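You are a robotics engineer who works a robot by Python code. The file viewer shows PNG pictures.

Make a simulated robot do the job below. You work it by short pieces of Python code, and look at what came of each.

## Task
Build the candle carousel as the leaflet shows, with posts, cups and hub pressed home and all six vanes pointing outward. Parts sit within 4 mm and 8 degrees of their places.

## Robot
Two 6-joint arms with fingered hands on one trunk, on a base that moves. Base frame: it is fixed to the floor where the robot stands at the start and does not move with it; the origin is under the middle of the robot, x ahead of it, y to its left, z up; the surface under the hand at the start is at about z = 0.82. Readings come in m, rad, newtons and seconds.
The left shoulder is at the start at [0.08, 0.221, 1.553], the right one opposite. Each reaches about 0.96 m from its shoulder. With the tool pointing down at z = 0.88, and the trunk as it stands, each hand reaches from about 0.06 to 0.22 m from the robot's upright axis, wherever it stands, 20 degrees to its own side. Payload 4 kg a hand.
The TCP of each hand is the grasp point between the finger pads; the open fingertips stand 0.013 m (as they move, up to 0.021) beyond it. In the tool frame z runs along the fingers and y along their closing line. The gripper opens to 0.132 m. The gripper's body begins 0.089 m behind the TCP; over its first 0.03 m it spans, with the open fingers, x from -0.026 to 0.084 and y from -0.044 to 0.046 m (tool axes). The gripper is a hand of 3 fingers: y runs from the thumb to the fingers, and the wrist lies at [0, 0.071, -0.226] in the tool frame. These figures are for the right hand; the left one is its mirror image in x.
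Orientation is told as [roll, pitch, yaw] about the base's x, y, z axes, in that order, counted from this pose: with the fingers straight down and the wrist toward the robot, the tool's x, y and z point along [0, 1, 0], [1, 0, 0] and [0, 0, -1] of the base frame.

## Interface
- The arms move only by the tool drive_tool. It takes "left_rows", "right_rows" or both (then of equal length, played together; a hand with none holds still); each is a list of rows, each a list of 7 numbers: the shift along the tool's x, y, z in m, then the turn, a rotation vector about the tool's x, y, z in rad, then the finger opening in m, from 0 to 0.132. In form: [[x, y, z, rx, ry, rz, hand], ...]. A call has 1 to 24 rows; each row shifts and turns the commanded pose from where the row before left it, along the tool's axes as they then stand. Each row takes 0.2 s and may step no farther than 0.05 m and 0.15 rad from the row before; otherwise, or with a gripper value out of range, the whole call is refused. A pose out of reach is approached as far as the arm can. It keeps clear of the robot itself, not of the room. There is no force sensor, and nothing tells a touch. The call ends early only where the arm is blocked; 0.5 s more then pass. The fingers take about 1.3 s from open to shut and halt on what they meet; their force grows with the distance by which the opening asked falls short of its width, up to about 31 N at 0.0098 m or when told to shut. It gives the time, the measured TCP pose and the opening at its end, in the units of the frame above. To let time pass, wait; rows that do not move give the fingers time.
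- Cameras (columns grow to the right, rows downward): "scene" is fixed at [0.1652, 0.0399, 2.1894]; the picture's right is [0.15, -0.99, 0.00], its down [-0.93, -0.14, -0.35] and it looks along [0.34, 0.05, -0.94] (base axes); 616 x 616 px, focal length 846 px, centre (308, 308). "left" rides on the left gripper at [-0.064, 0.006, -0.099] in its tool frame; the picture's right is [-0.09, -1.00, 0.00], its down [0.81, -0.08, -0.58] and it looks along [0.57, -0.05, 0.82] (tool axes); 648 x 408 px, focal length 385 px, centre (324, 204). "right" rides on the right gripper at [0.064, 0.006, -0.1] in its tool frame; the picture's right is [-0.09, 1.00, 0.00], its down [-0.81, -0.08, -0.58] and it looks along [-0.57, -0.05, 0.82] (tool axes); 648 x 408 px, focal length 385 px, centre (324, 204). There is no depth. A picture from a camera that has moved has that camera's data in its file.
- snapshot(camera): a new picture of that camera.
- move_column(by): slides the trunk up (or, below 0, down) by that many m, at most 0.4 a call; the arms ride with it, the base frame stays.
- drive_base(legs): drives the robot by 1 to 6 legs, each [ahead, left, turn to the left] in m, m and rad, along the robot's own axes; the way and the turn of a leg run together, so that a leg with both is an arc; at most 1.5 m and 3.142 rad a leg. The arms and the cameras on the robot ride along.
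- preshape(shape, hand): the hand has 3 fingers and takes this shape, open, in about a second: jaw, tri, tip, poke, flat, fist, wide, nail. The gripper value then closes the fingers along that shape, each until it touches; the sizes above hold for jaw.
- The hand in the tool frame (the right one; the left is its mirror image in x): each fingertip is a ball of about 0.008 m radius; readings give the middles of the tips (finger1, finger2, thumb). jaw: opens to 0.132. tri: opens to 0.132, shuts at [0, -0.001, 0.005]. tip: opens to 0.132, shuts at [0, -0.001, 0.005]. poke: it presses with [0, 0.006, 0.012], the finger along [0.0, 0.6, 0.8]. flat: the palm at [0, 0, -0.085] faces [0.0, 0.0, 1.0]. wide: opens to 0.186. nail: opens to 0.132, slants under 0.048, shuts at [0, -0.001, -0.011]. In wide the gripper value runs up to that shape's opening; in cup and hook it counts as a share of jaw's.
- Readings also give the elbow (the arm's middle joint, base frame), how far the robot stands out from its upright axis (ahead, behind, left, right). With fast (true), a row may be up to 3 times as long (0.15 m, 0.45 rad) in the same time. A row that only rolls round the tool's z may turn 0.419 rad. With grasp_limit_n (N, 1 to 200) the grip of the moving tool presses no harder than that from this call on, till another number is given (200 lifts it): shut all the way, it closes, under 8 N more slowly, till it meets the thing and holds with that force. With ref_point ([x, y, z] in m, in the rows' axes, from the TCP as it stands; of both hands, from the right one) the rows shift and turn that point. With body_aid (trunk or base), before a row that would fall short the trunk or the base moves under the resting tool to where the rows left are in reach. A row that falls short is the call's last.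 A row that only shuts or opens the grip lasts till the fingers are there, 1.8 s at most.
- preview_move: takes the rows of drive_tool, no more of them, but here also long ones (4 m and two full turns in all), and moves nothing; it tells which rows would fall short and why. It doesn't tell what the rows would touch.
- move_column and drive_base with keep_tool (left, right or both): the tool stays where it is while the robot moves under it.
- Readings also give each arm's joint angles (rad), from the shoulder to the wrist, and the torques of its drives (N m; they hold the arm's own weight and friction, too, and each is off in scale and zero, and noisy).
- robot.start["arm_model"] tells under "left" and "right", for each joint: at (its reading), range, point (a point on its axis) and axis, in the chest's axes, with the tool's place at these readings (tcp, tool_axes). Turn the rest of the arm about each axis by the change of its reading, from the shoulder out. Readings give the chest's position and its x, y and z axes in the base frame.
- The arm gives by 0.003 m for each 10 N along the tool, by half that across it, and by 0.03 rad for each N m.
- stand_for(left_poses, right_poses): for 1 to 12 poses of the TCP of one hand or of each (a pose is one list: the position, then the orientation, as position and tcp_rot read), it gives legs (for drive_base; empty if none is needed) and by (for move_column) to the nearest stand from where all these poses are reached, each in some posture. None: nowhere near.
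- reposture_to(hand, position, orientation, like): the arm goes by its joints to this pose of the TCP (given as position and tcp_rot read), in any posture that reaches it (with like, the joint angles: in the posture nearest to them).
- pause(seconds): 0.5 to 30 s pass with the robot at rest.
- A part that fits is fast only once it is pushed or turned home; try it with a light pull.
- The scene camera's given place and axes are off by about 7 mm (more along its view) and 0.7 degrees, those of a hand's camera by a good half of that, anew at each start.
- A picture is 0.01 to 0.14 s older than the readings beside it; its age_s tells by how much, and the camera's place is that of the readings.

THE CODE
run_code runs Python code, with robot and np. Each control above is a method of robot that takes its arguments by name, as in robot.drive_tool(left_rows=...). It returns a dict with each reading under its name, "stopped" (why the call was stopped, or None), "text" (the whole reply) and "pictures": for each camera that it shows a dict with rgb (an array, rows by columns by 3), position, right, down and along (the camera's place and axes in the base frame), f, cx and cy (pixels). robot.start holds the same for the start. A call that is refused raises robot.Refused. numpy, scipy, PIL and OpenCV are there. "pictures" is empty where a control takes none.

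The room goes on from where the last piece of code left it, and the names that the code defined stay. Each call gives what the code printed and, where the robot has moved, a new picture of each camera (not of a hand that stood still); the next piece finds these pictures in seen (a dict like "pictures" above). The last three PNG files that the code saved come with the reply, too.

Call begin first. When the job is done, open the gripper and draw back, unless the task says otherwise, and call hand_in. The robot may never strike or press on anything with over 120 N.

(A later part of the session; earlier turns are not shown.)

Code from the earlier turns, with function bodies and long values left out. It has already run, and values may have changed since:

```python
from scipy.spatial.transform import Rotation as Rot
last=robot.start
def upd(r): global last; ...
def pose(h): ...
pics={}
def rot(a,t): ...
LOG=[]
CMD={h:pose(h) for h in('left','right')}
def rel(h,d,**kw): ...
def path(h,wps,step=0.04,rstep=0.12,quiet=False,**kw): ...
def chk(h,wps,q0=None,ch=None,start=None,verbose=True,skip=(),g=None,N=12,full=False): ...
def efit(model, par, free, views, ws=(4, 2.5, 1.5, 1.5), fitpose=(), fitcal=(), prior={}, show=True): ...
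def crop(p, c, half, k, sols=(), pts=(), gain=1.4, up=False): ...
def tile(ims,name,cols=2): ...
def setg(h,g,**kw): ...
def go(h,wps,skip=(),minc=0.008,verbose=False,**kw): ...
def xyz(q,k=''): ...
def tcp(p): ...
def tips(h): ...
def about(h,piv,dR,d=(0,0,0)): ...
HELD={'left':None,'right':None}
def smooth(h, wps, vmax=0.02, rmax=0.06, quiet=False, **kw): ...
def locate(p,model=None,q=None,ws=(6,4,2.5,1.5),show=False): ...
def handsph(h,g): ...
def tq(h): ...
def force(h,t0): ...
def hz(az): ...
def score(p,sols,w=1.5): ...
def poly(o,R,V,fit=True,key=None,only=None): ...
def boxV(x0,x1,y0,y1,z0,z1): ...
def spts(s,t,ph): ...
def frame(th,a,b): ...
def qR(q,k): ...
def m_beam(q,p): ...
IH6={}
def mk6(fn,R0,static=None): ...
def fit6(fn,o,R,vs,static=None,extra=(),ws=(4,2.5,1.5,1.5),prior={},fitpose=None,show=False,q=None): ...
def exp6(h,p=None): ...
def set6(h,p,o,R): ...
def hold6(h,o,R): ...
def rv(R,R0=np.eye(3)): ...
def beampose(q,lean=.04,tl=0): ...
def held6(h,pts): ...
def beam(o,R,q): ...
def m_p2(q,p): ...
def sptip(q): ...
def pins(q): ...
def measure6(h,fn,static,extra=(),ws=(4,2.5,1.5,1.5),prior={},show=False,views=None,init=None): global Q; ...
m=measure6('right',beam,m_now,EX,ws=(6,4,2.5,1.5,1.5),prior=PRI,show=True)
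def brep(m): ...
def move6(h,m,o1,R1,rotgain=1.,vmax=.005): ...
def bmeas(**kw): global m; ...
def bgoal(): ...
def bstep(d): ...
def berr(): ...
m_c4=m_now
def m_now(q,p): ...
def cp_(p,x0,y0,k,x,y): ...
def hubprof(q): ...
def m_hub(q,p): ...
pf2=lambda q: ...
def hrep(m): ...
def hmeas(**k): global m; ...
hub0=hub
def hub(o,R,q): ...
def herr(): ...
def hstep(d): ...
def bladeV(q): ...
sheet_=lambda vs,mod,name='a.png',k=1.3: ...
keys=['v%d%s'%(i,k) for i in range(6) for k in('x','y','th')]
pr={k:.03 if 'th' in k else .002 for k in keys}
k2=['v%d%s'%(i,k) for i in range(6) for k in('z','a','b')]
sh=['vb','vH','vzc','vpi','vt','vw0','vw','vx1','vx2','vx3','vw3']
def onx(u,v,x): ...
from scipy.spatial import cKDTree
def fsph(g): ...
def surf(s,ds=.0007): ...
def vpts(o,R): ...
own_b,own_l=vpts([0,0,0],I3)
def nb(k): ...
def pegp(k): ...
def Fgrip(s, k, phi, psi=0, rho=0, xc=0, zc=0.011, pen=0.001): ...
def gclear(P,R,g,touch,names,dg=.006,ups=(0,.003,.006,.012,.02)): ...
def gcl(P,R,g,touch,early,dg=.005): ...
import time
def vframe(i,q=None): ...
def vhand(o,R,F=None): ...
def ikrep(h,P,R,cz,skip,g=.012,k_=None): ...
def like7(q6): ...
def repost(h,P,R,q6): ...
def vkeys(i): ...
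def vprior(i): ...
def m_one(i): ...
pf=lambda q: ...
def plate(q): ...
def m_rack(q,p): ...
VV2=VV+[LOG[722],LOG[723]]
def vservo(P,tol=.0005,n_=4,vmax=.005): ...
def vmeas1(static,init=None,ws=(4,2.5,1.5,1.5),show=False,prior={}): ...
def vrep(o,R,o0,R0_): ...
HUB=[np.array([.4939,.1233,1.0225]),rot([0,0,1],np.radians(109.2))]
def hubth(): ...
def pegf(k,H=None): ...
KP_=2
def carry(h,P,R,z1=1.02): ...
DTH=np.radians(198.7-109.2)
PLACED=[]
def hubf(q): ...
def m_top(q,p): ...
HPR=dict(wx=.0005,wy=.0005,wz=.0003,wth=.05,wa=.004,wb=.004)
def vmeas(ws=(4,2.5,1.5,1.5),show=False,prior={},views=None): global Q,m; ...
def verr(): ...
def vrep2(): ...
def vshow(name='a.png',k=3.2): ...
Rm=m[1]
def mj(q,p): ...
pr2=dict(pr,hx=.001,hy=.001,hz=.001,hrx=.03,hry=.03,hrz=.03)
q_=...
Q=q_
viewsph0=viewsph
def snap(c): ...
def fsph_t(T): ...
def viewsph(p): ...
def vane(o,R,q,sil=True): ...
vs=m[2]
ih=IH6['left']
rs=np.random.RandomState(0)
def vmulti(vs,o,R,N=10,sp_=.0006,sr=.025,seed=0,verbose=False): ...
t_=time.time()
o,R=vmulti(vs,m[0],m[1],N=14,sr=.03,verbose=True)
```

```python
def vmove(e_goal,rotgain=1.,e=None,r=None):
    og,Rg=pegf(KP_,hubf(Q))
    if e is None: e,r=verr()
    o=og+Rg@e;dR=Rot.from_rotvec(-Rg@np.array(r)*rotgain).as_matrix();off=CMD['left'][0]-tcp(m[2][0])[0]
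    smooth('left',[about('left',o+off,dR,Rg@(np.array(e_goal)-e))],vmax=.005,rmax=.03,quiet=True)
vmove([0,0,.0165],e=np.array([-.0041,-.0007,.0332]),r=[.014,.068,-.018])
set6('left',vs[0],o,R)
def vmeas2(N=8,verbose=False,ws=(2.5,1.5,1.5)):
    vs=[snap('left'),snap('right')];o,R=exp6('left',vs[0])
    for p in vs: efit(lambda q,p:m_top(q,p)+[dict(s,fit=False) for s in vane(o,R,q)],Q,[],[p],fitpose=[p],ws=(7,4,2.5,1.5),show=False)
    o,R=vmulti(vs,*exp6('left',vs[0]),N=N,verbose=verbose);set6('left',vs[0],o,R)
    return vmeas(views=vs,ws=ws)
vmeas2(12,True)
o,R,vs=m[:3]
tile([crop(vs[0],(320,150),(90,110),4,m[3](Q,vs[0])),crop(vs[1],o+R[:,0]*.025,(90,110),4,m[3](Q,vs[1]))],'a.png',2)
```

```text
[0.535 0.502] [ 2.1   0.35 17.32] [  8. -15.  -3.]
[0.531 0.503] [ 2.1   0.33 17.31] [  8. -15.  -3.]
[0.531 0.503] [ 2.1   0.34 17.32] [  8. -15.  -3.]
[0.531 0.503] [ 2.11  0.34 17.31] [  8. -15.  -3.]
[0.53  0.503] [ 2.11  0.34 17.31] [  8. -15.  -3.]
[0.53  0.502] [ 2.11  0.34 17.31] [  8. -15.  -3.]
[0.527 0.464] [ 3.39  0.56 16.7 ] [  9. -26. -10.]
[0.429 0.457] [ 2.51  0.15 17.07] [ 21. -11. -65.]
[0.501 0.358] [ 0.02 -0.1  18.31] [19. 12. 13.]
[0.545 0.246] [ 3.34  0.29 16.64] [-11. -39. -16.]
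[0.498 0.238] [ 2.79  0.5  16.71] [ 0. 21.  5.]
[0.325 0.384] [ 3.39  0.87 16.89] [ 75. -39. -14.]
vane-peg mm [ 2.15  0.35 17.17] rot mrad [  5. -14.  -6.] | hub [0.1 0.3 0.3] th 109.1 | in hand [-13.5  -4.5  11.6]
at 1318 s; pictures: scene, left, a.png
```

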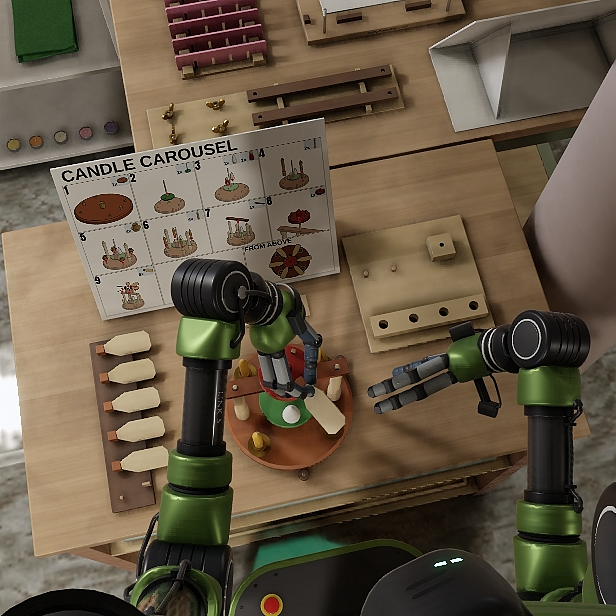

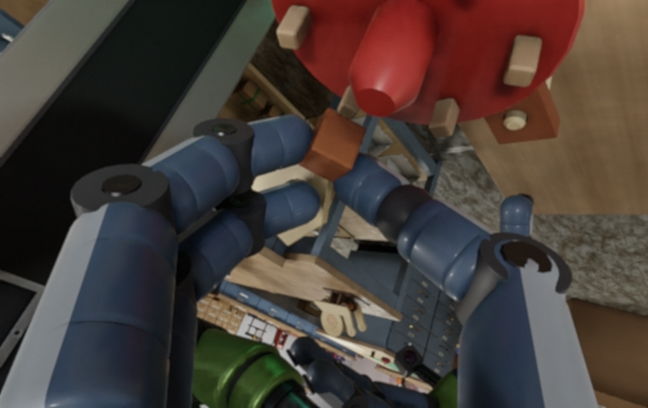

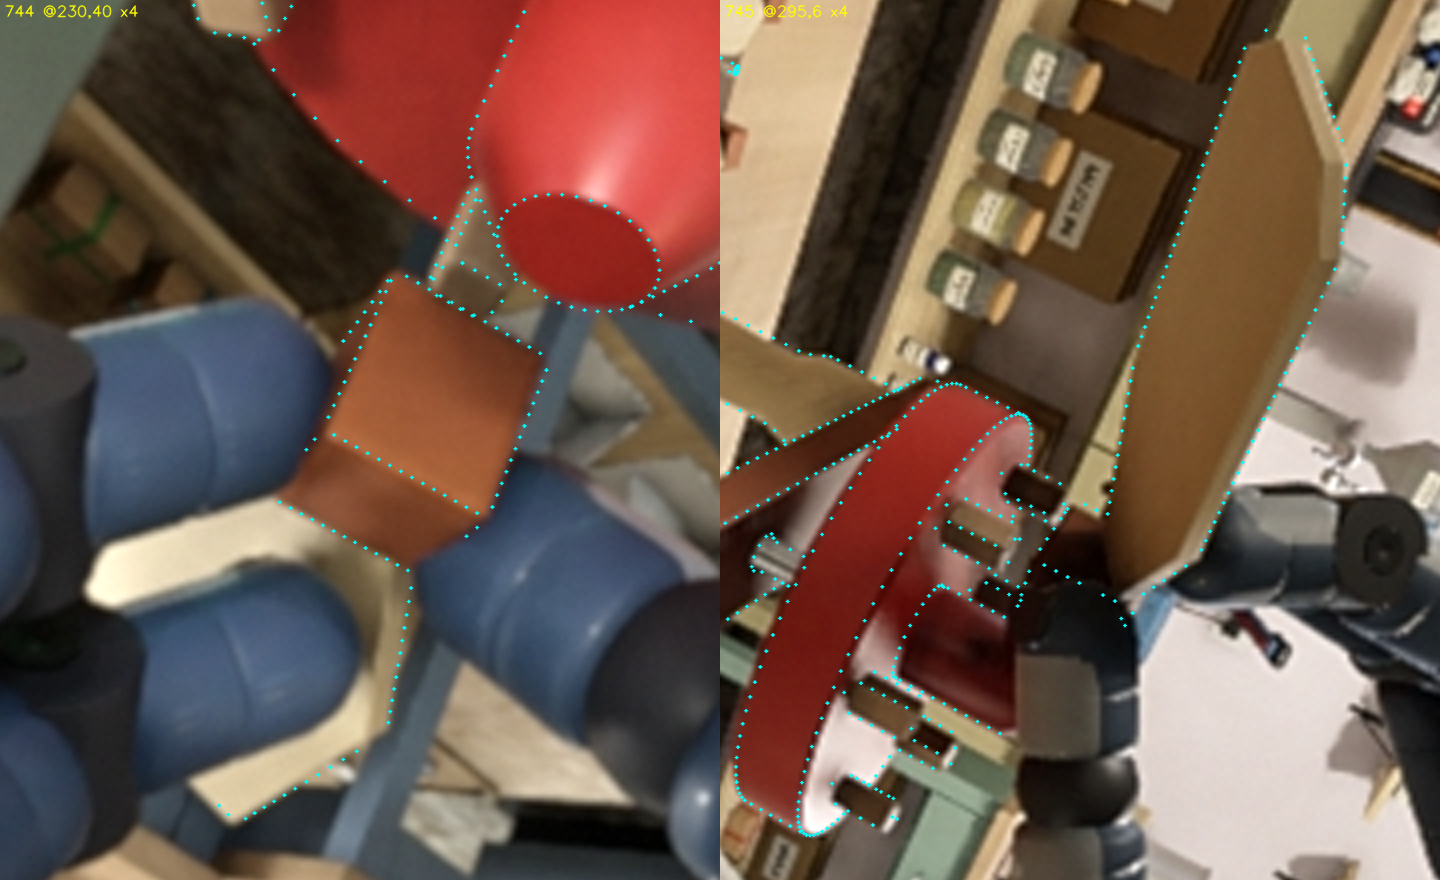

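```python
vmove([0,0,.0145],.6);vmeas2(4)
def vcenter(z,tol=.0004,n_=3):
    for i in range(n_):
        e,r=verr()
        if np.linalg.norm(e[:2])<tol: break
        Rg=pegf(KP_,hubf(Q))[1];rel('left',Rg@np.array([-e[0]*.8,-e[1]*.8,(z-e[2])*.6]),step=.002,quiet=True);vmeas2(3)
vcenter(.0135)
def vshow2(name='a.png'):
    o,R,vs=m[:3];tile([crop(p,c,(50,50),7,m[3](Q,p) if f else ()) for f in(1,0) for p,c in[(vs[0],o+R[:,2]*.004),(vs[1],o+R[:,0]*.005)]],name,2)
vshow2()
```

```text
vane-peg mm [ 1.27  0.06 13.89] rot mrad [ 2. -5.  1.] | hub [0.1 0.4 0.3] th 109.1 | in hand [-13.3  -4.6  11.8]
vane-peg mm [-0.35  0.11 14.2 ] rot mrad [ 2. -5.  2.] | hub [0.1 0.3 0.3] th 109.2 | in hand [-13.4  -4.6  11.7]
at 1320 s; pictures: scene, left, a.png
```

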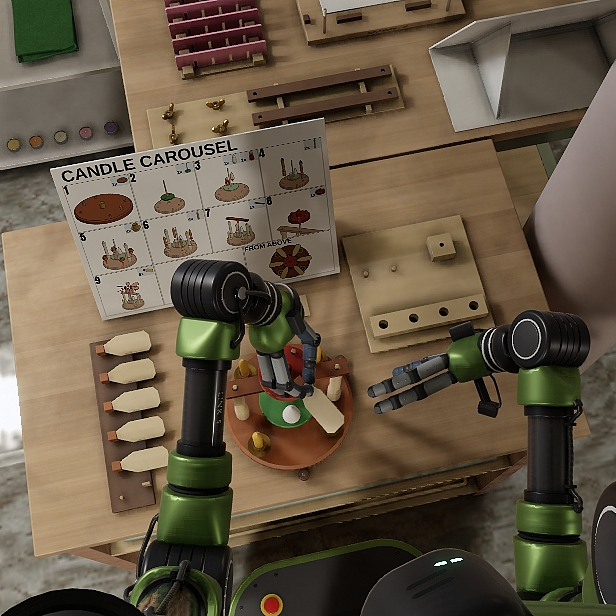

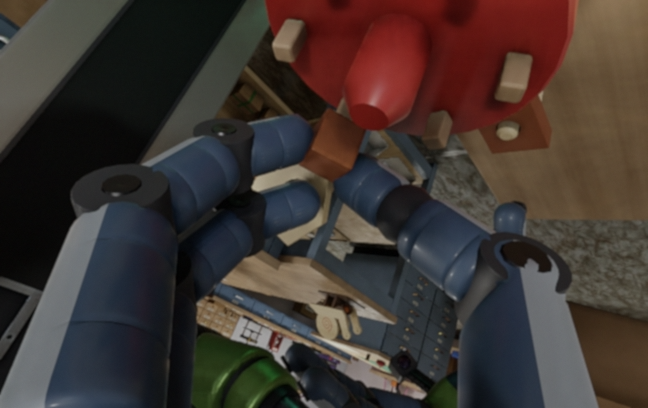

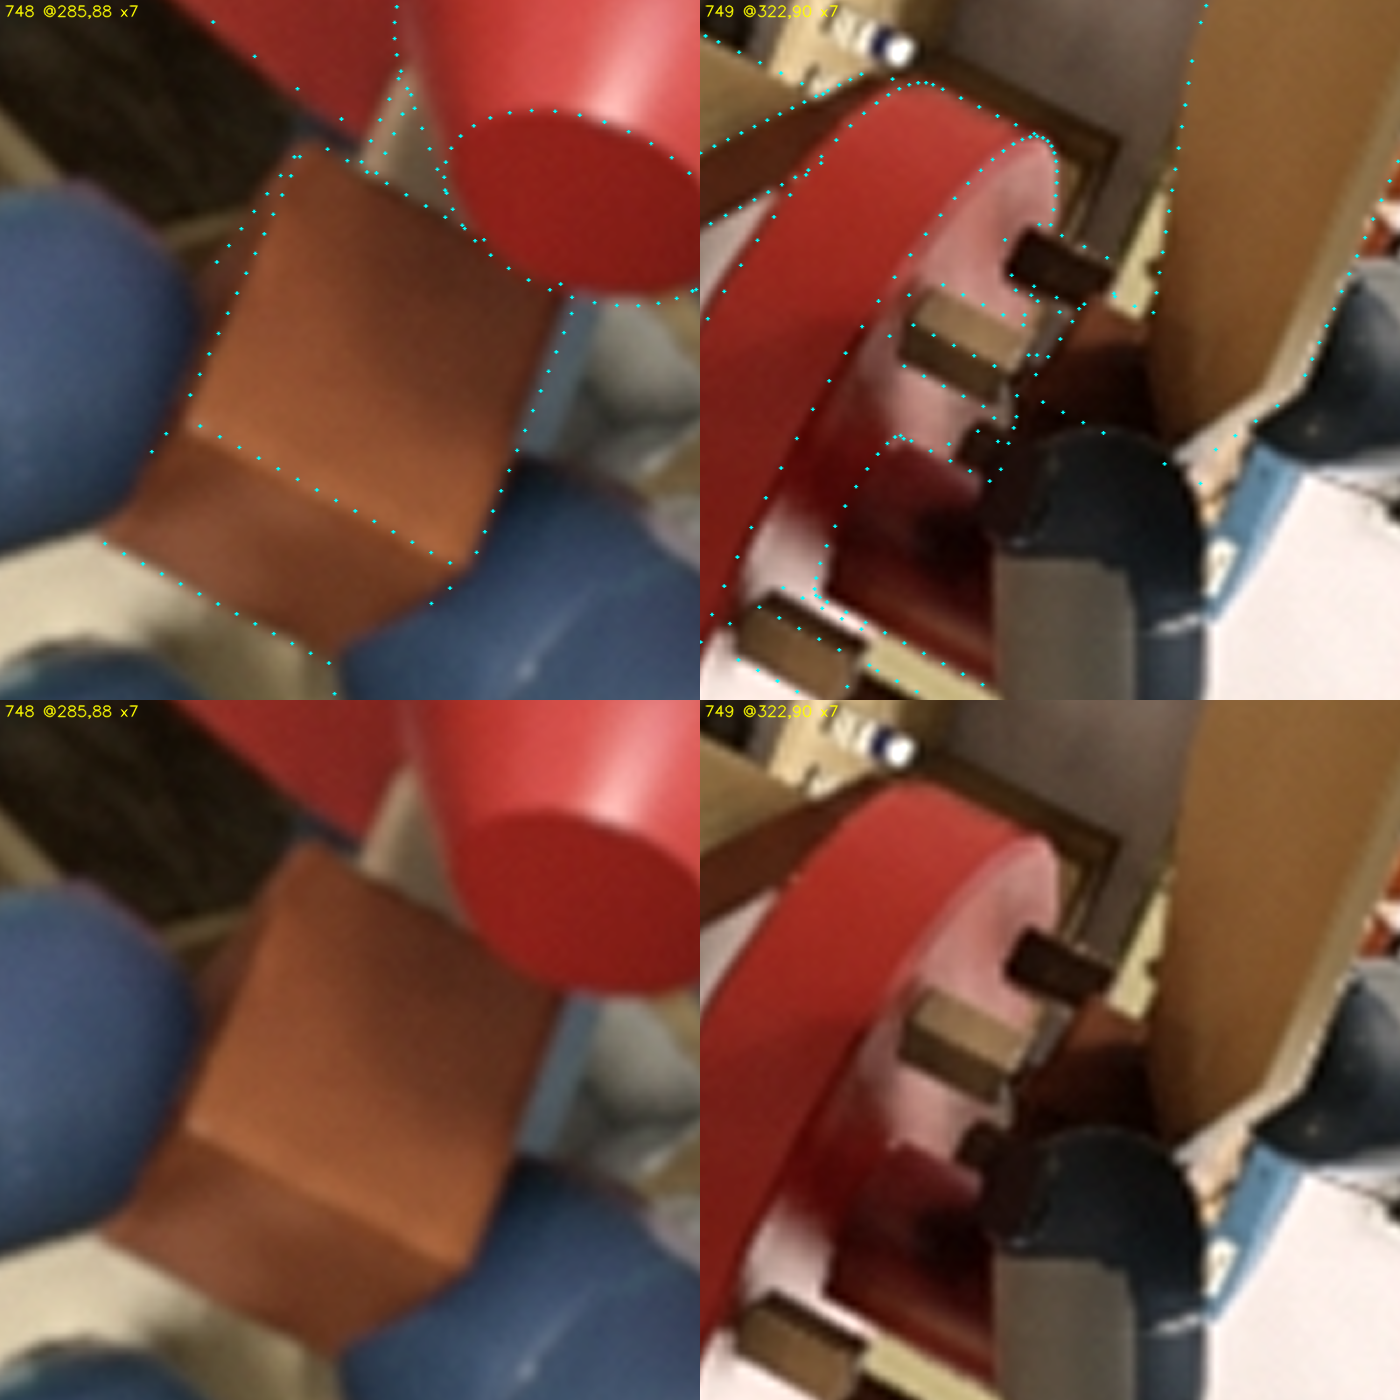

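```python
t0=tq('left');ih0=IH6['left']
def vstep(dz,dxy=(0,0),N=2):
    Rg=pegf(KP_,hubf(Q))[1];rel('left',Rg@np.array([dxy[0],dxy[1],0])+[0,0,dz],step=.002,quiet=True);vmeas2(N);F=force('left',t0)
    Rt=tcp(m[2][0])[1];ds=Rg.T@Rt@(IH6['left'][0]-ih0[0]);dr=Rg.T@Rt@rv(IH6['left'][1],ih0[1])
    print('     slip mm',np.round(ds*1e3,2),'mrad',np.round(dr*1e3),'F',np.round(F,1));return ds,dr,F
for i in range(4):
    ds,dr,F=vstep(-.0015)
    if np.linalg.norm(dr)>.03 or F[2]<-3.5 or ds[2]>.0007: break
vshow2()
```

```text
vane-peg mm [-0.96 -0.34 13.21] rot mrad [ 2. -4.  2.] | hub [0.1 0.2 0.2] th 109.2 | in hand [-13.5  -4.5  11.5]
     slip mm [-0.2  -0.04  0.12] mrad [-0.  0. -1.] F [ 0.1 -0.2  0. ]
vane-peg mm [ 0.1   0.03 10.94] rot mrad [0. 1. 1.] | hub [0.5 1.3 0.2] th 109.1 | in hand [-13.5  -4.6  11.6]
     slip mm [-0.13 -0.02  0.07] mrad [-0. -2. -2.] F [ 0.6 -0.1  0.3]
vane-peg mm [0.11 0.21 9.4 ] rot mrad [4. 3. 2.] | hub [0.6 1.4 0.1] th 109.1 | in hand [-13.4  -4.6  11.6]
     slip mm [-0.09  0.06  0.03] mrad [ 4. -3. -2.] F [-0.5  2.   0.5]
vane-peg mm [0.03 0.14 8.31] rot mrad [8. 1. 3.] | hub [0.4 1.4 0.1] th 109.1 | in hand [-13.5  -4.7  11.6]
     slip mm [-0.2   0.12  0.03] mrad [ 8. -4. -2.] F [-0.9  0.4  1.6]
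at 1323 s; pictures: scene, left, a.png
```

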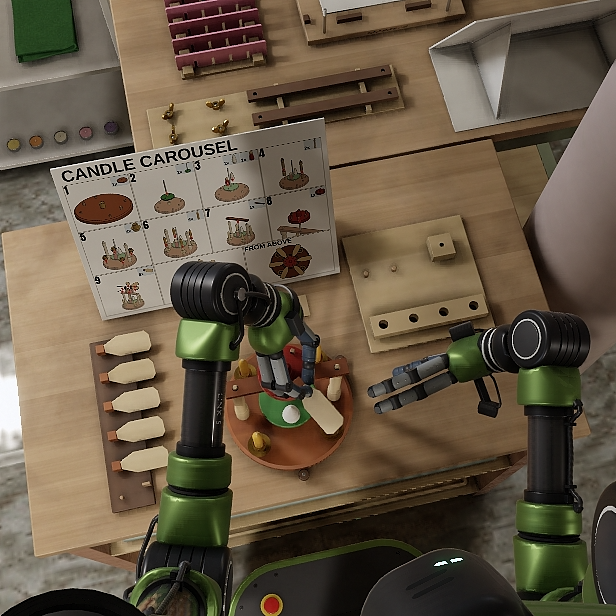

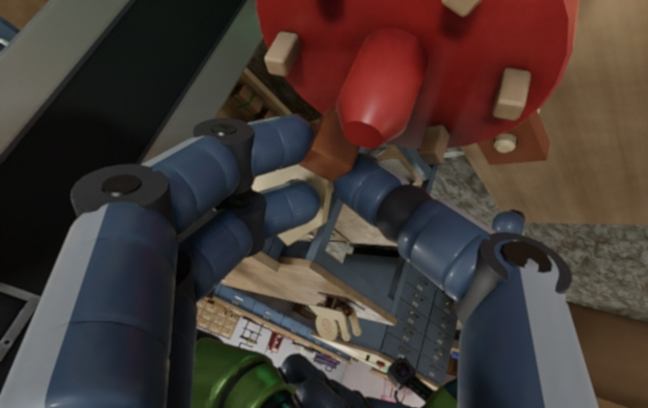

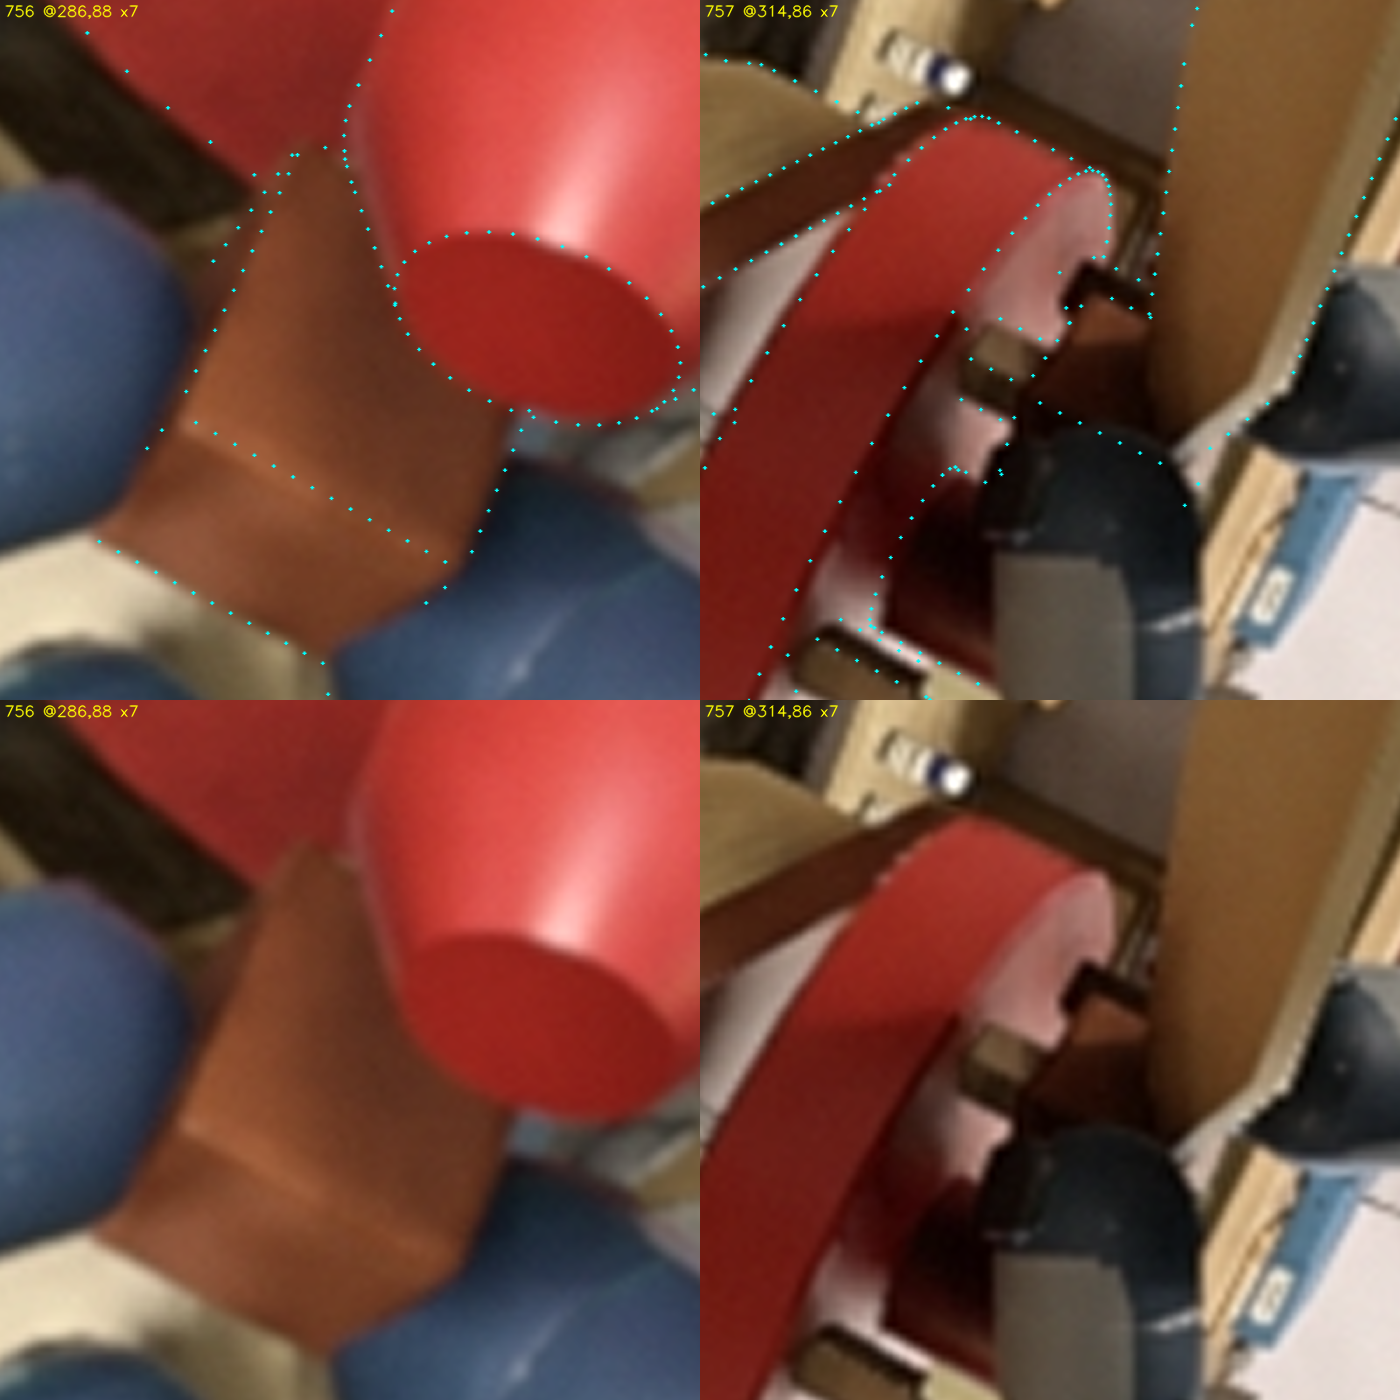

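```python
for i in range(6):
    e,r=verr()
    if e[2]<.0008: break
    ds,dr,F=vstep(-.0018,(.0006 if i==0 else 0,0))
    if np.linalg.norm(dr)>.06 or F[2]<-3.5 or ds[2]>.0009: break
vshow2()
```

```text
vane-peg mm [0.24 0.07 6.87] rot mrad [ 8.  0. -1.] | hub [0.5 0.5 0.1] th 109.3 | in hand [-13.6  -4.7  11.5]
     slip mm [-0.26  0.06  0.02] mrad [ 5. -2. -3.] F [-0.5  0.4  0.1]
vane-peg mm [0.29 0.29 5.21] rot mrad [ 4.  0. -1.] | hub [0.6 0.4 0.1] th 109.1 | in hand [-13.5  -4.6  11.6]
     slip mm [-0.18  0.02 -0.01] mrad [ 0. -2. -5.] F [-0.3  0.8 -0.1]
vane-peg mm [0.47 0.28 3.79] rot mrad [ 3. -4. -2.] | hub [ 0.2  0.2 -0. ] th 109.2 | in hand [-13.5  -4.7  11.6]
     slip mm [-0.22  0.04  0.01] mrad [ 3. -1. -4.] F [-0.4  0.8  0.2]
vane-peg mm [0.32 0.28 2.12] rot mrad [-3. -0. -6.] | hub [ 0.2  0.9 -0.2] th 109.1 | in hand [-13.7  -4.7  11.2]
     slip mm [-0.52  0.02  0.2 ] mrad [ 0. -3. -8.] F [-0.4  1.2  0.2]
vane-peg mm [0.21 0.31 1.4 ] rot mrad [16.  5. -2.] | hub [ 0.2  0.7 -0.2] th 109.2 | in hand [-13.5  -4.7  11. ]
     slip mm [-0.52  0.2   0.49] mrad [20.  4. -4.] F [ 1.1  1.1 -2.3]
vane-peg mm [0.03 0.36 1.55] rot mrad [20. 15.  0.] | hub [ 0.1  0.8 -0.2] th 109.1 | in hand [-13.2  -4.4  10.5]
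     slip mm [-0.55  0.03  1.1 ] mrad [23. 16. -1.] F [ 1.4  2.9 -5.7]
at 1326 s; pictures: scene, left, a.png
```

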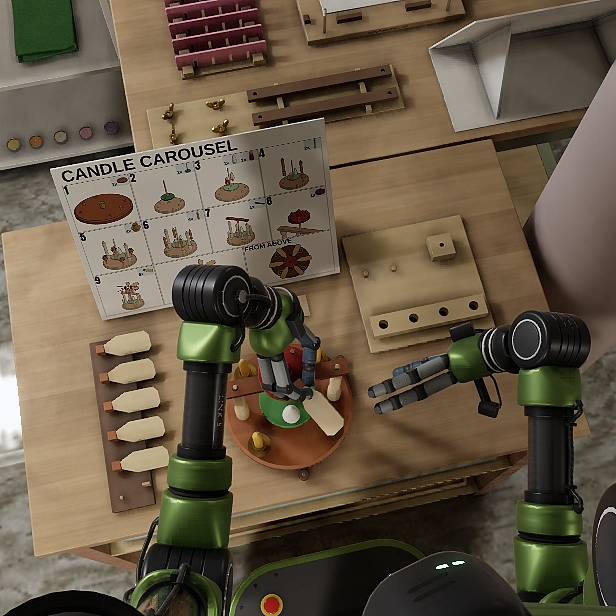

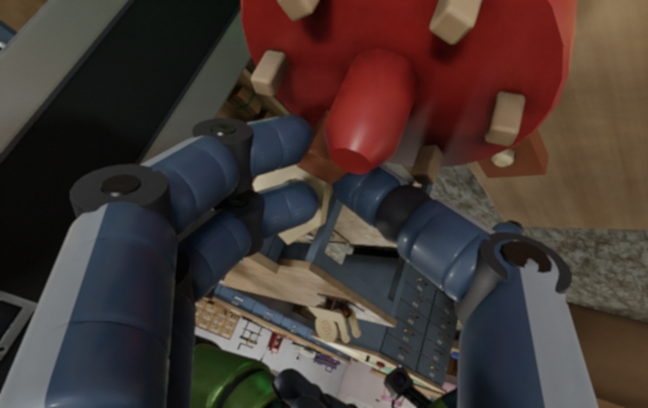

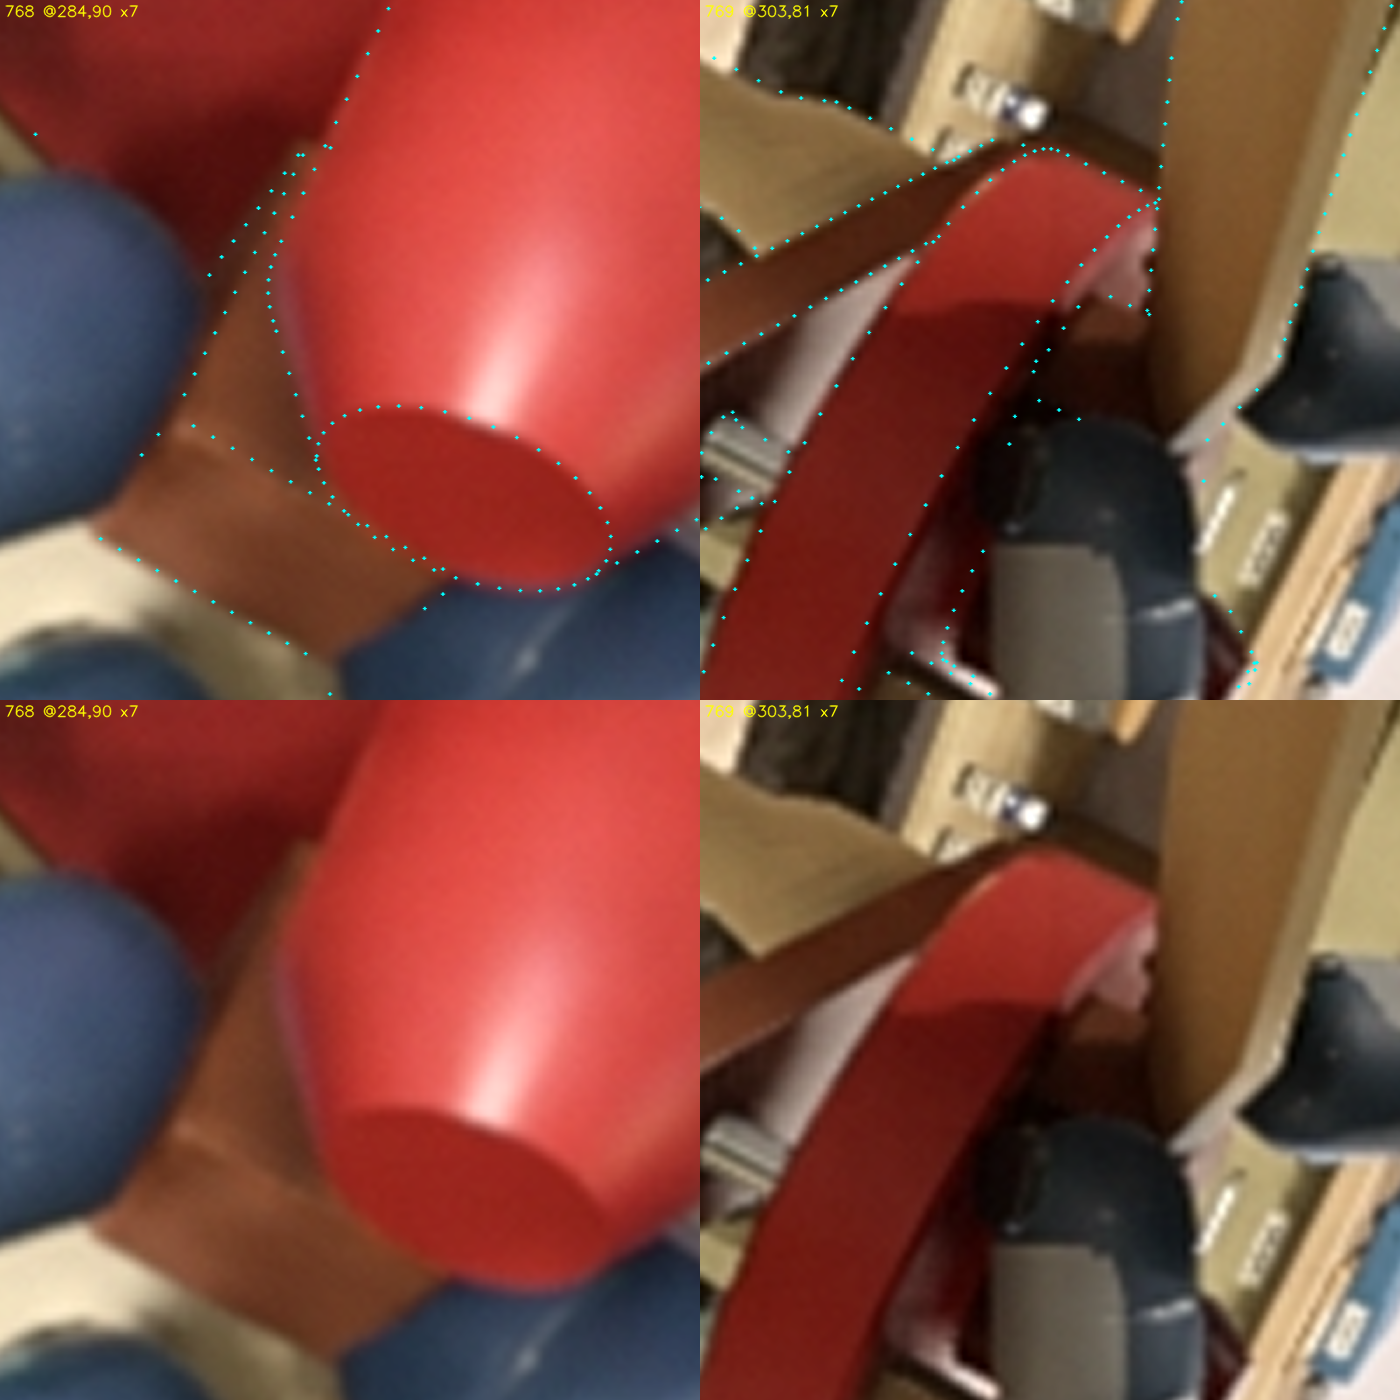

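```python
rel('left',[0,0,.0018],step=.002,quiet=True)
setg('left',.017,grasp_limit_n=8);upd(robot.pause(seconds=.5));tips('left')
rel('left',[0,0,.008],step=.003,quiet=True);rel('left',[0,0,.03],step=.008,quiet=True)
HELD['left']=None;PLACED=[2]
def tmeas(ks=(),show=True,vs=None,ws=(5,3,2,1.5),wth=.1):
    global Q
    vs=vs or[snap('left'),snap('right')]
    fr=list(HPR)+['V%d%s'%(k,a) for k in ks for a in('z','rx','ry','rz')]
    for k in fr: Q.setdefault(k,0.)
    pr_=dict(HPR,wth=wth);pr_.update({k:.002 if k[-2:]!='rz' and k[-1]=='z' else .05 for k in fr if k[0]=='V'})
    Q=efit(m_top,Q,fr,vs,fitpose=vs,ws=ws,prior=pr_,show=show);return vs
vs=tmeas([2])
tile([crop(p,pegf(2,hubf(Q))[0]+hz(-131)*.02,(120,100),3,m_top(Q,p) if f else ()) for f in(1,0) for p in vs],'a.png')
```

```text
left open 0.0168 tips [[-12.7, 15.6, 5.4], [12.2, 11.4, 3.4], [-0.1, -13.7, 2.0]]
n [424, 1417] med [0.51, 0.49]
wx=494.00(0.07) wy=123.33(0.14) wz=1022.65(0.08) wth=1915.44(1.49) wa=-9.17(1.61) wb=-1.26(1.76) V2z=-0.26(0.15) V2rx=29.87(3.67) V2ry=6.22(3.12) V2rz=-17.32(2.46)
at 1330 s; pictures: scene, left, a.png
```

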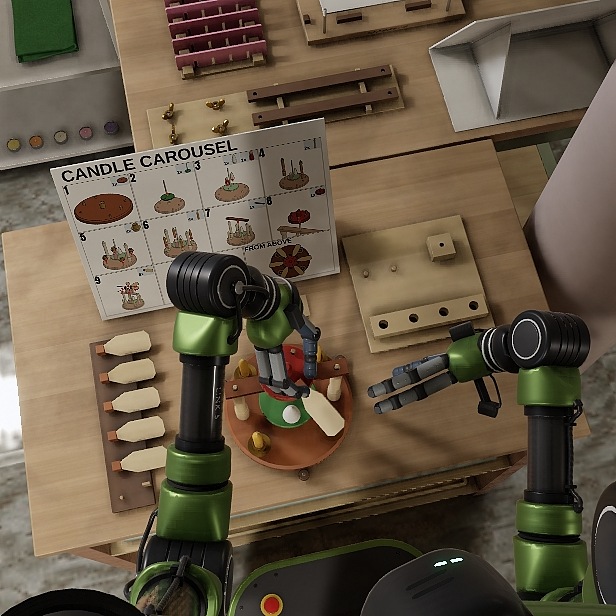

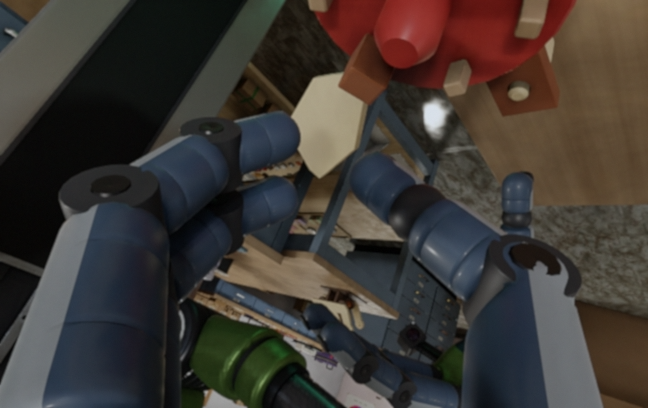

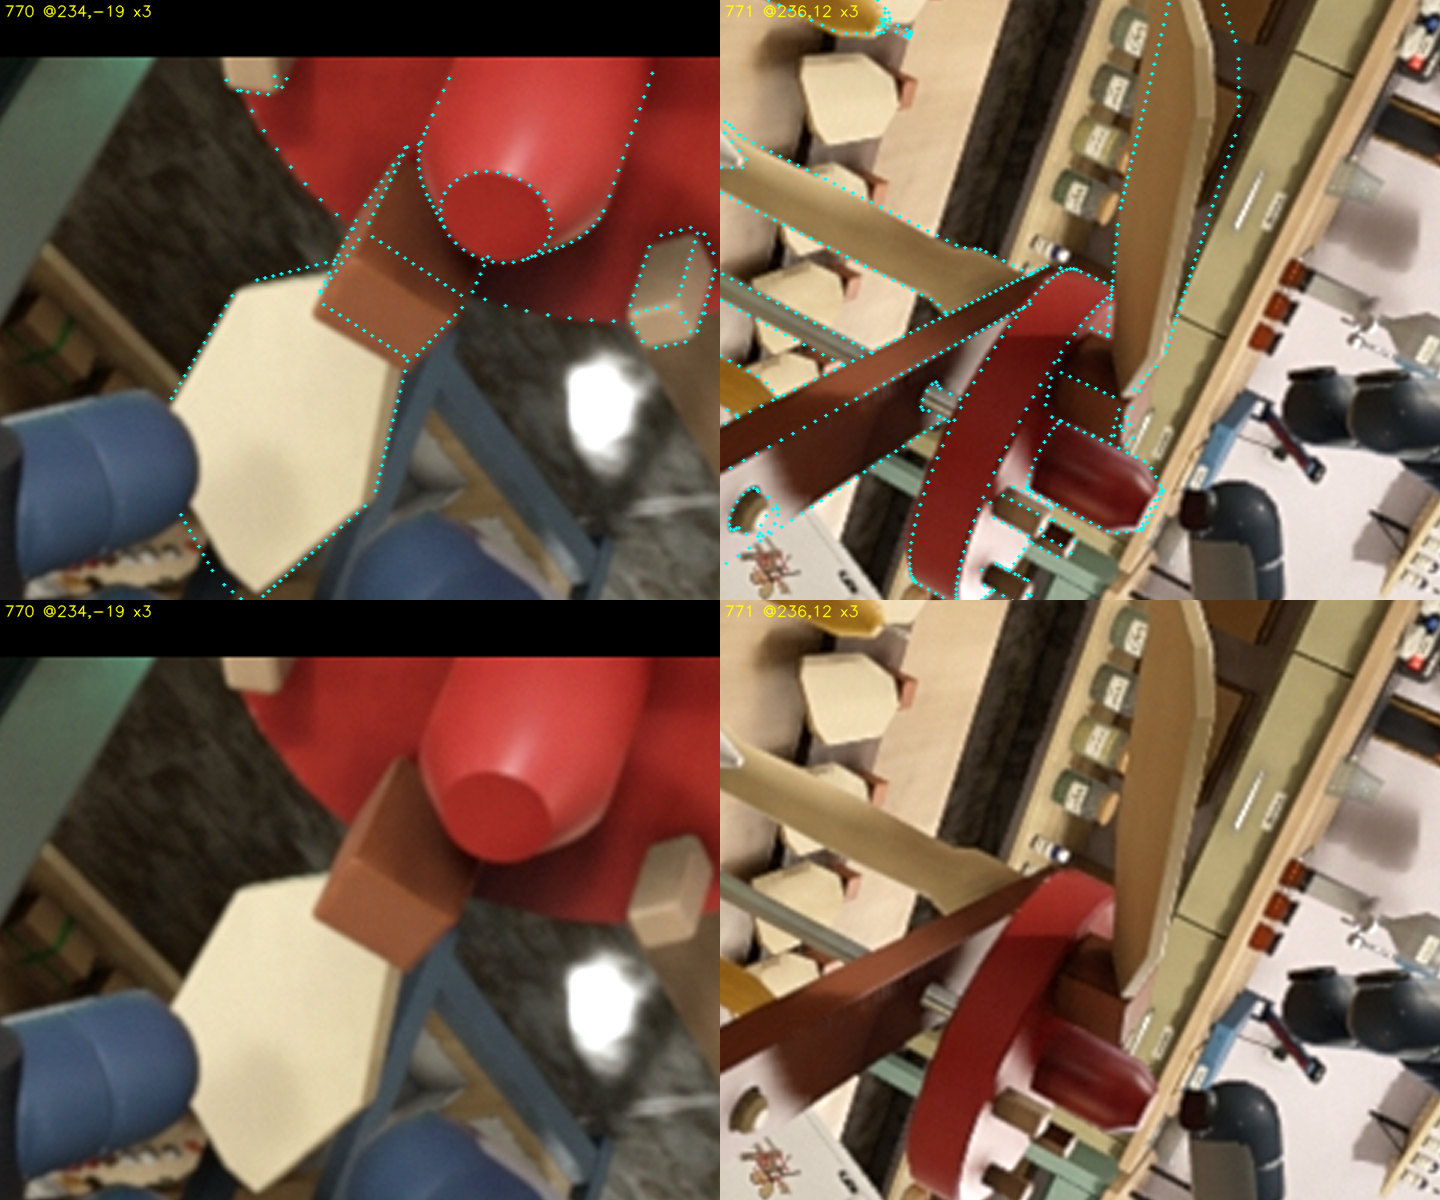

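```python
def pfit(k,vs,N=12,init=(.0012,0,.06,0),verbose=True):
    global KP_,PLACED
    sv=(KP_,list(PLACED));KP_=k;PLACED=[x for x in PLACED if x!=k]
    og,Rg=pegf(k,hubf(Q))
    o,R=vmulti(vs,og+Rg@[0,0,init[0]],Rg@Rot.from_rotvec(init[1:]).as_matrix(),N=N,verbose=verbose)
    KP_,PLACED=sv;e=Rg.T@(o-og);r=Rg.T@rv(R,Rg)
    Q['V%dx'%k],Q['V%dy'%k],Q['V%dz'%k]=e;Q['V%drx'%k],Q['V%dry'%k],Q['V%drz'%k]=r
    print('vane',k,'mm',np.round(e*1e3,2),'deg',np.round(np.degrees(r),1));return e,r
def placedf(k,q):
    o,R=pegf(k,hubf(q));return o+R@np.array([q.get('V%d%s'%(k,a),0) for a in 'xyz']),R@Rot.from_rotvec([q.get('V%dr%s'%(k,a),0) for a in 'xyz']).as_matrix()
def m_top(q,p):
    S=m_now(dict(q,rth=q['wth']+DTH),p)+hub0(*hubf(q),q)
    for k in PLACED: S+=vane(*placedf(k,q),q)
    return S
pfit(2,vs)
tile([crop(p,pegf(2,hubf(Q))[0]+hz(-131)*.02,(80,90),4.5,m_top(Q,p)) for p in vs],'a.png')
```

```text
[0.629 0.478] [0.1  0.09 1.67] [ 23.  72. -13.]
[0.627 0.48 ] [0.06 0.09 1.69] [ 23.  73. -12.]
[0.627 0.479] [0.07 0.09 1.68] [ 23.  73. -13.]
[0.628 0.479] [0.08 0.09 1.68] [ 23.  73. -13.]
[0.627 0.479] [0.07 0.09 1.69] [ 23.  73. -12.]
[0.627 0.48 ] [0.06 0.09 1.69] [ 23.  73. -12.]
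[0.628 0.479] [0.07 0.09 1.69] [ 23.  73. -13.]
[0.549 0.357] [0.13 0.34 1.76] [ 54.  65. -16.]
[0.458 0.41 ] [0.86 0.44 1.3 ] [ 60.  50. -21.]
[0.544 0.316] [ 0.46 -0.43  1.21] [-22.  97.  -1.]
[0.487 0.352] [0.79 0.38 1.02] [ 47.  38. -23.]
[0.523 0.297] [ 0.23 -0.31  1.34] [ -6. 103.  -2.]
vane 2 mm [0.1  0.09 1.67] deg [ 1.3  4.1 -0.7]
at 1330 s; pictures: a.png
```

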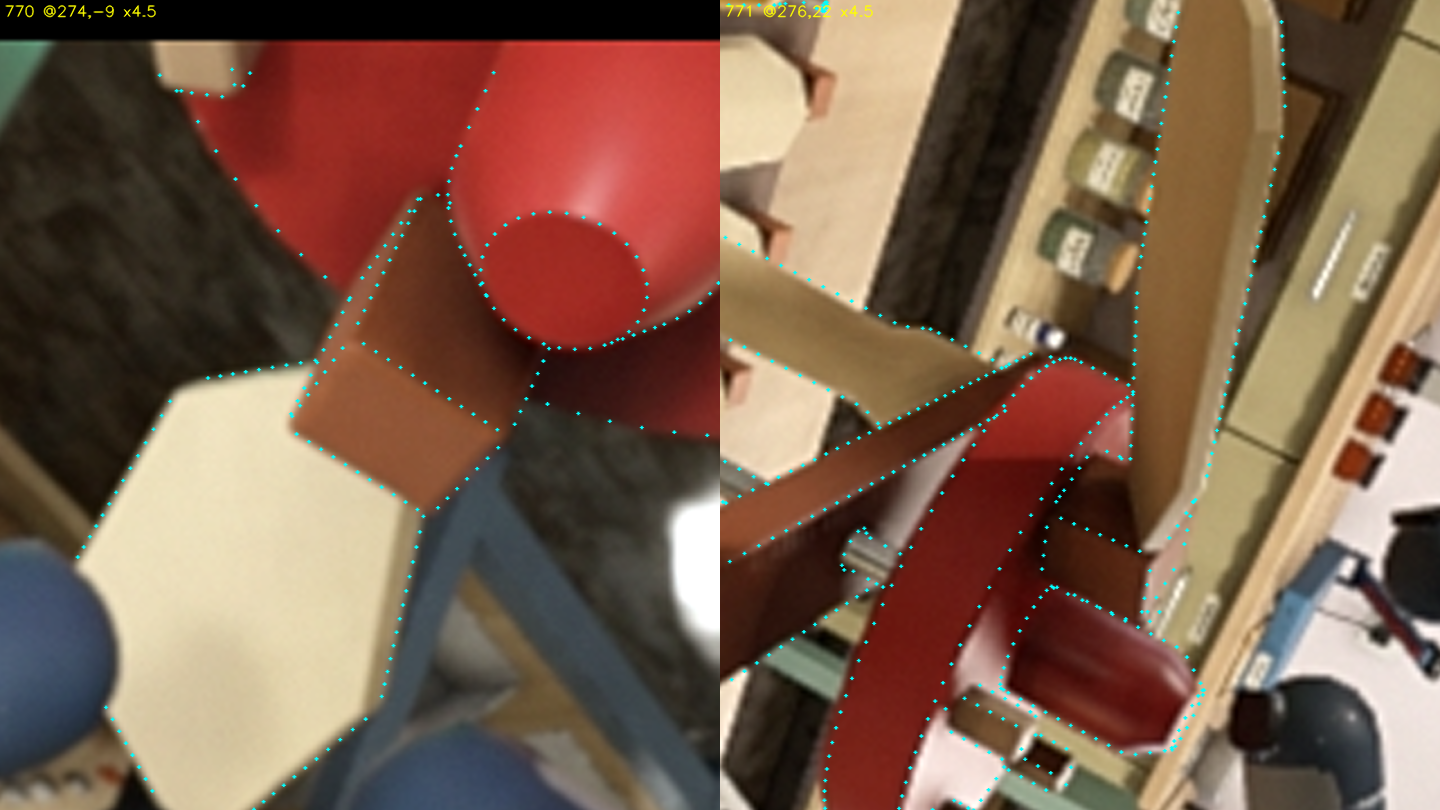

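```python
def fanpts(q=None,dth=0.):
    q=dict(q or Q);q['wth']+=dth;return np.vstack([np.vstack(vp_loc@R.T+o) for k in PLACED for o,R in[placedf(k,q)]])
vp_loc=np.vstack([own_b,own_l])[::3]
def handpts(P,R,g):
    S=np.vstack([fsph(g)[0],handsph('left',g)[36:]]);return np.c_[P+S[:,:3]@R.T,S[:,3]]
def fandist(P,R,g,dth=0.):
    S=handpts(P,R,g);d=cKDTree(fanpts(dth=dth)).query(S[:,:3])[0]-S[:,3];return d.min(),int(d.argmin())
def pushpose(th,azh,rad=.085,z=1.052,lean=-18,g=.004):
    R=rot([0,0,1],np.radians(azh))@Fgrip(1,0,np.radians(lean))[1];b=fsph(g)[0][0,:3]
    return np.array([HUB[0][0],HUB[0][1],z])+hz(th)*rad-R@b,R
def vaz(k): return (np.degrees(Q['wth'])+60*k+180)%360-180
a0=vaz(2);a1_=-136-60;print(a0)
for th,azh in[(a0+26,-135),(a0+16,-138),(a0-15,-150),(a1_+16,-165)]:
    P,R=pushpose(th,azh);print(round(th),azh,ikrep('left',P,R,1.54,('hubtop','knob','spindle')),fandist(P,R,.004,np.radians(min(0,th-16-a0))))
```

```text
-130.2534062161003
-104 -135 [([-0.57, 0.06, 1.96, -2.85, 1.5, 0.02], 0.01, (0.045, 'beam0'))] (np.float64(0.009950768156176355), 4)
-114 -138 [([-0.56, 0.03, 1.99, -2.82, 1.52, -0.03], 0.04, (0.051, 'beam0'))] (np.float64(-0.0010103380495398136), 2)
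-145 -150 [([-0.5, -0.04, 2.07, 0.45, -1.62, 2.88], 0.12, (0.068, 'beam1')), ([-0.5, -0.04, 2.07, -2.69, 1.62, -0.26], 0.17, (0.068, 'beam1'))] (np.float64(-0.0008293391095593296), 2)
-180 -165 [([-0.37, -0.05, 2.08, 0.58, -1.79, 2.58], 0.21, (0.073, 'beam7')), ([-0.37, -0.05, 2.08, -2.56, 1.79, -0.56], 0.21, (0.073, 'beam7'))] (np.float64(-0.0005266727257766633), 1)
at 1330 s; pictures: none, as the robot has not moved
```

```python
def ppose(th,f,z=1.052): return pushpose(th,-150-16*f,z=z,lean=-22)
def hubscan(vs,guess,span=40,step=1.5):
    global Q
    best=[]
    for a in np.arange(-span,span+.01,step):
        q=dict(Q,wth=np.radians(guess+a));S=m_top(q,None)[-(7+2*len(PLACED)):];best.append((sum(score(p,S,2.5) for p in vs),guess+a))
    best.sort(reverse=True);Q['wth']=np.radians(best[0][1]);print('scan',np.round(best[:3],2).tolist())
setg('left',.004,grasp_limit_n=8)
p=locate(snap('left'),m_top);off=CMD['left'][0]-tcp(p)[0];print(off)
P,R=ppose(a0+27,0);P=P+off
W=[(P+[0,0,.035],R),(P,R)]
chk('left',W,skip=('hubtop','knob','spindle'))
print([round(fandist(P_-off,R_,.004)[0],4) for P_,R_ in W])
go('left',W[:1],skip=('hubtop','knob','spindle'),step=.015,rstep=.06);smooth('left',W[1:],vmax=.01)
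ths=np.arange(a0+27,a0+16-25,-1.6);W=[(ppose(t,(a0+27-t)/77)[0]+off,ppose(t,(a0+27-t)/77)[1]) for t in ths]
print(len(W),chk('left',W,skip=('hubtop','knob','spindle'),verbose=False,full=True,N=1))
path('left',W,step=.01,rstep=.05)
ims=[snap('right')];upd(robot.pause(seconds=1.5));ims.append(snap('right'));upd(robot.pause(seconds=1.5));ims.append(snap('right'))
for p in ims:
    locate(p,lambda q,p:m_c4(q,p)[:1]+m_now(q,p)[-14:]) if False else None
    p['dp']=vs[1]['dp'].copy();hubscan([p],109.7-35,45)
print('finger at',ths[-1],'-> expected hub th',ths[-1]-16+240)
```

```text
[ 0.0008 -0.0021  0.0001]
wp [0.4789 0.0238 1.0938] q [-0.55  0.17  1.93 -2.67  1.7  -0.15] margin 0.19 min 0.19 jump 0.02 clear (0.011, 'other')
wp [0.4789 0.0238 1.0588] q [-0.55  0.13  1.86 -2.67  1.61 -0.2 ] margin 0.19 min 0.19 jump 0.02 clear (0.012, 'other')
[np.float64(0.0327), np.float64(0.0115)]
left t 1333.3 P [0.4788 0.0248 1.0931] err mm [-0.1  1.  -0.7] mrad [3. 1. 2.] open 0.0034 q [-0.55  0.16  1.94 -2.67  1.7  -0.15] cz 1.5396
left t 1335.0 P [0.4793 0.0241 1.0572] err mm [ 0.4  0.3 -1.6] mrad [3. 1. 2.] open 0.0034 q [-0.55  0.13  1.87 -2.68  1.6  -0.19] cz 1.5396
23 (0.1903539385436681, (0.019, 'other'), np.float64(0.011249422810276855))
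left t 1339.9 P [0.4343 0.0506 1.0586] err mm [ 1.5  0.8 -0.2] mrad [-4.  3.  1.] open 0.0034 q [-0.5   0.03  1.99 -2.61  1.7  -0.32] cz 1.5396
scan [[0.38, 83.7], [0.34, 85.2], [0.33, 82.2]]
scan [[0.36, 86.7], [0.35, 85.2], [0.32, 83.7]]
scan [[0.36, 86.7], [0.35, 85.2], [0.33, 83.7]]
finger at -138.45340621610018 -> expected hub th 85.54659378389982
at 1343 s; pictures: scene, left
```

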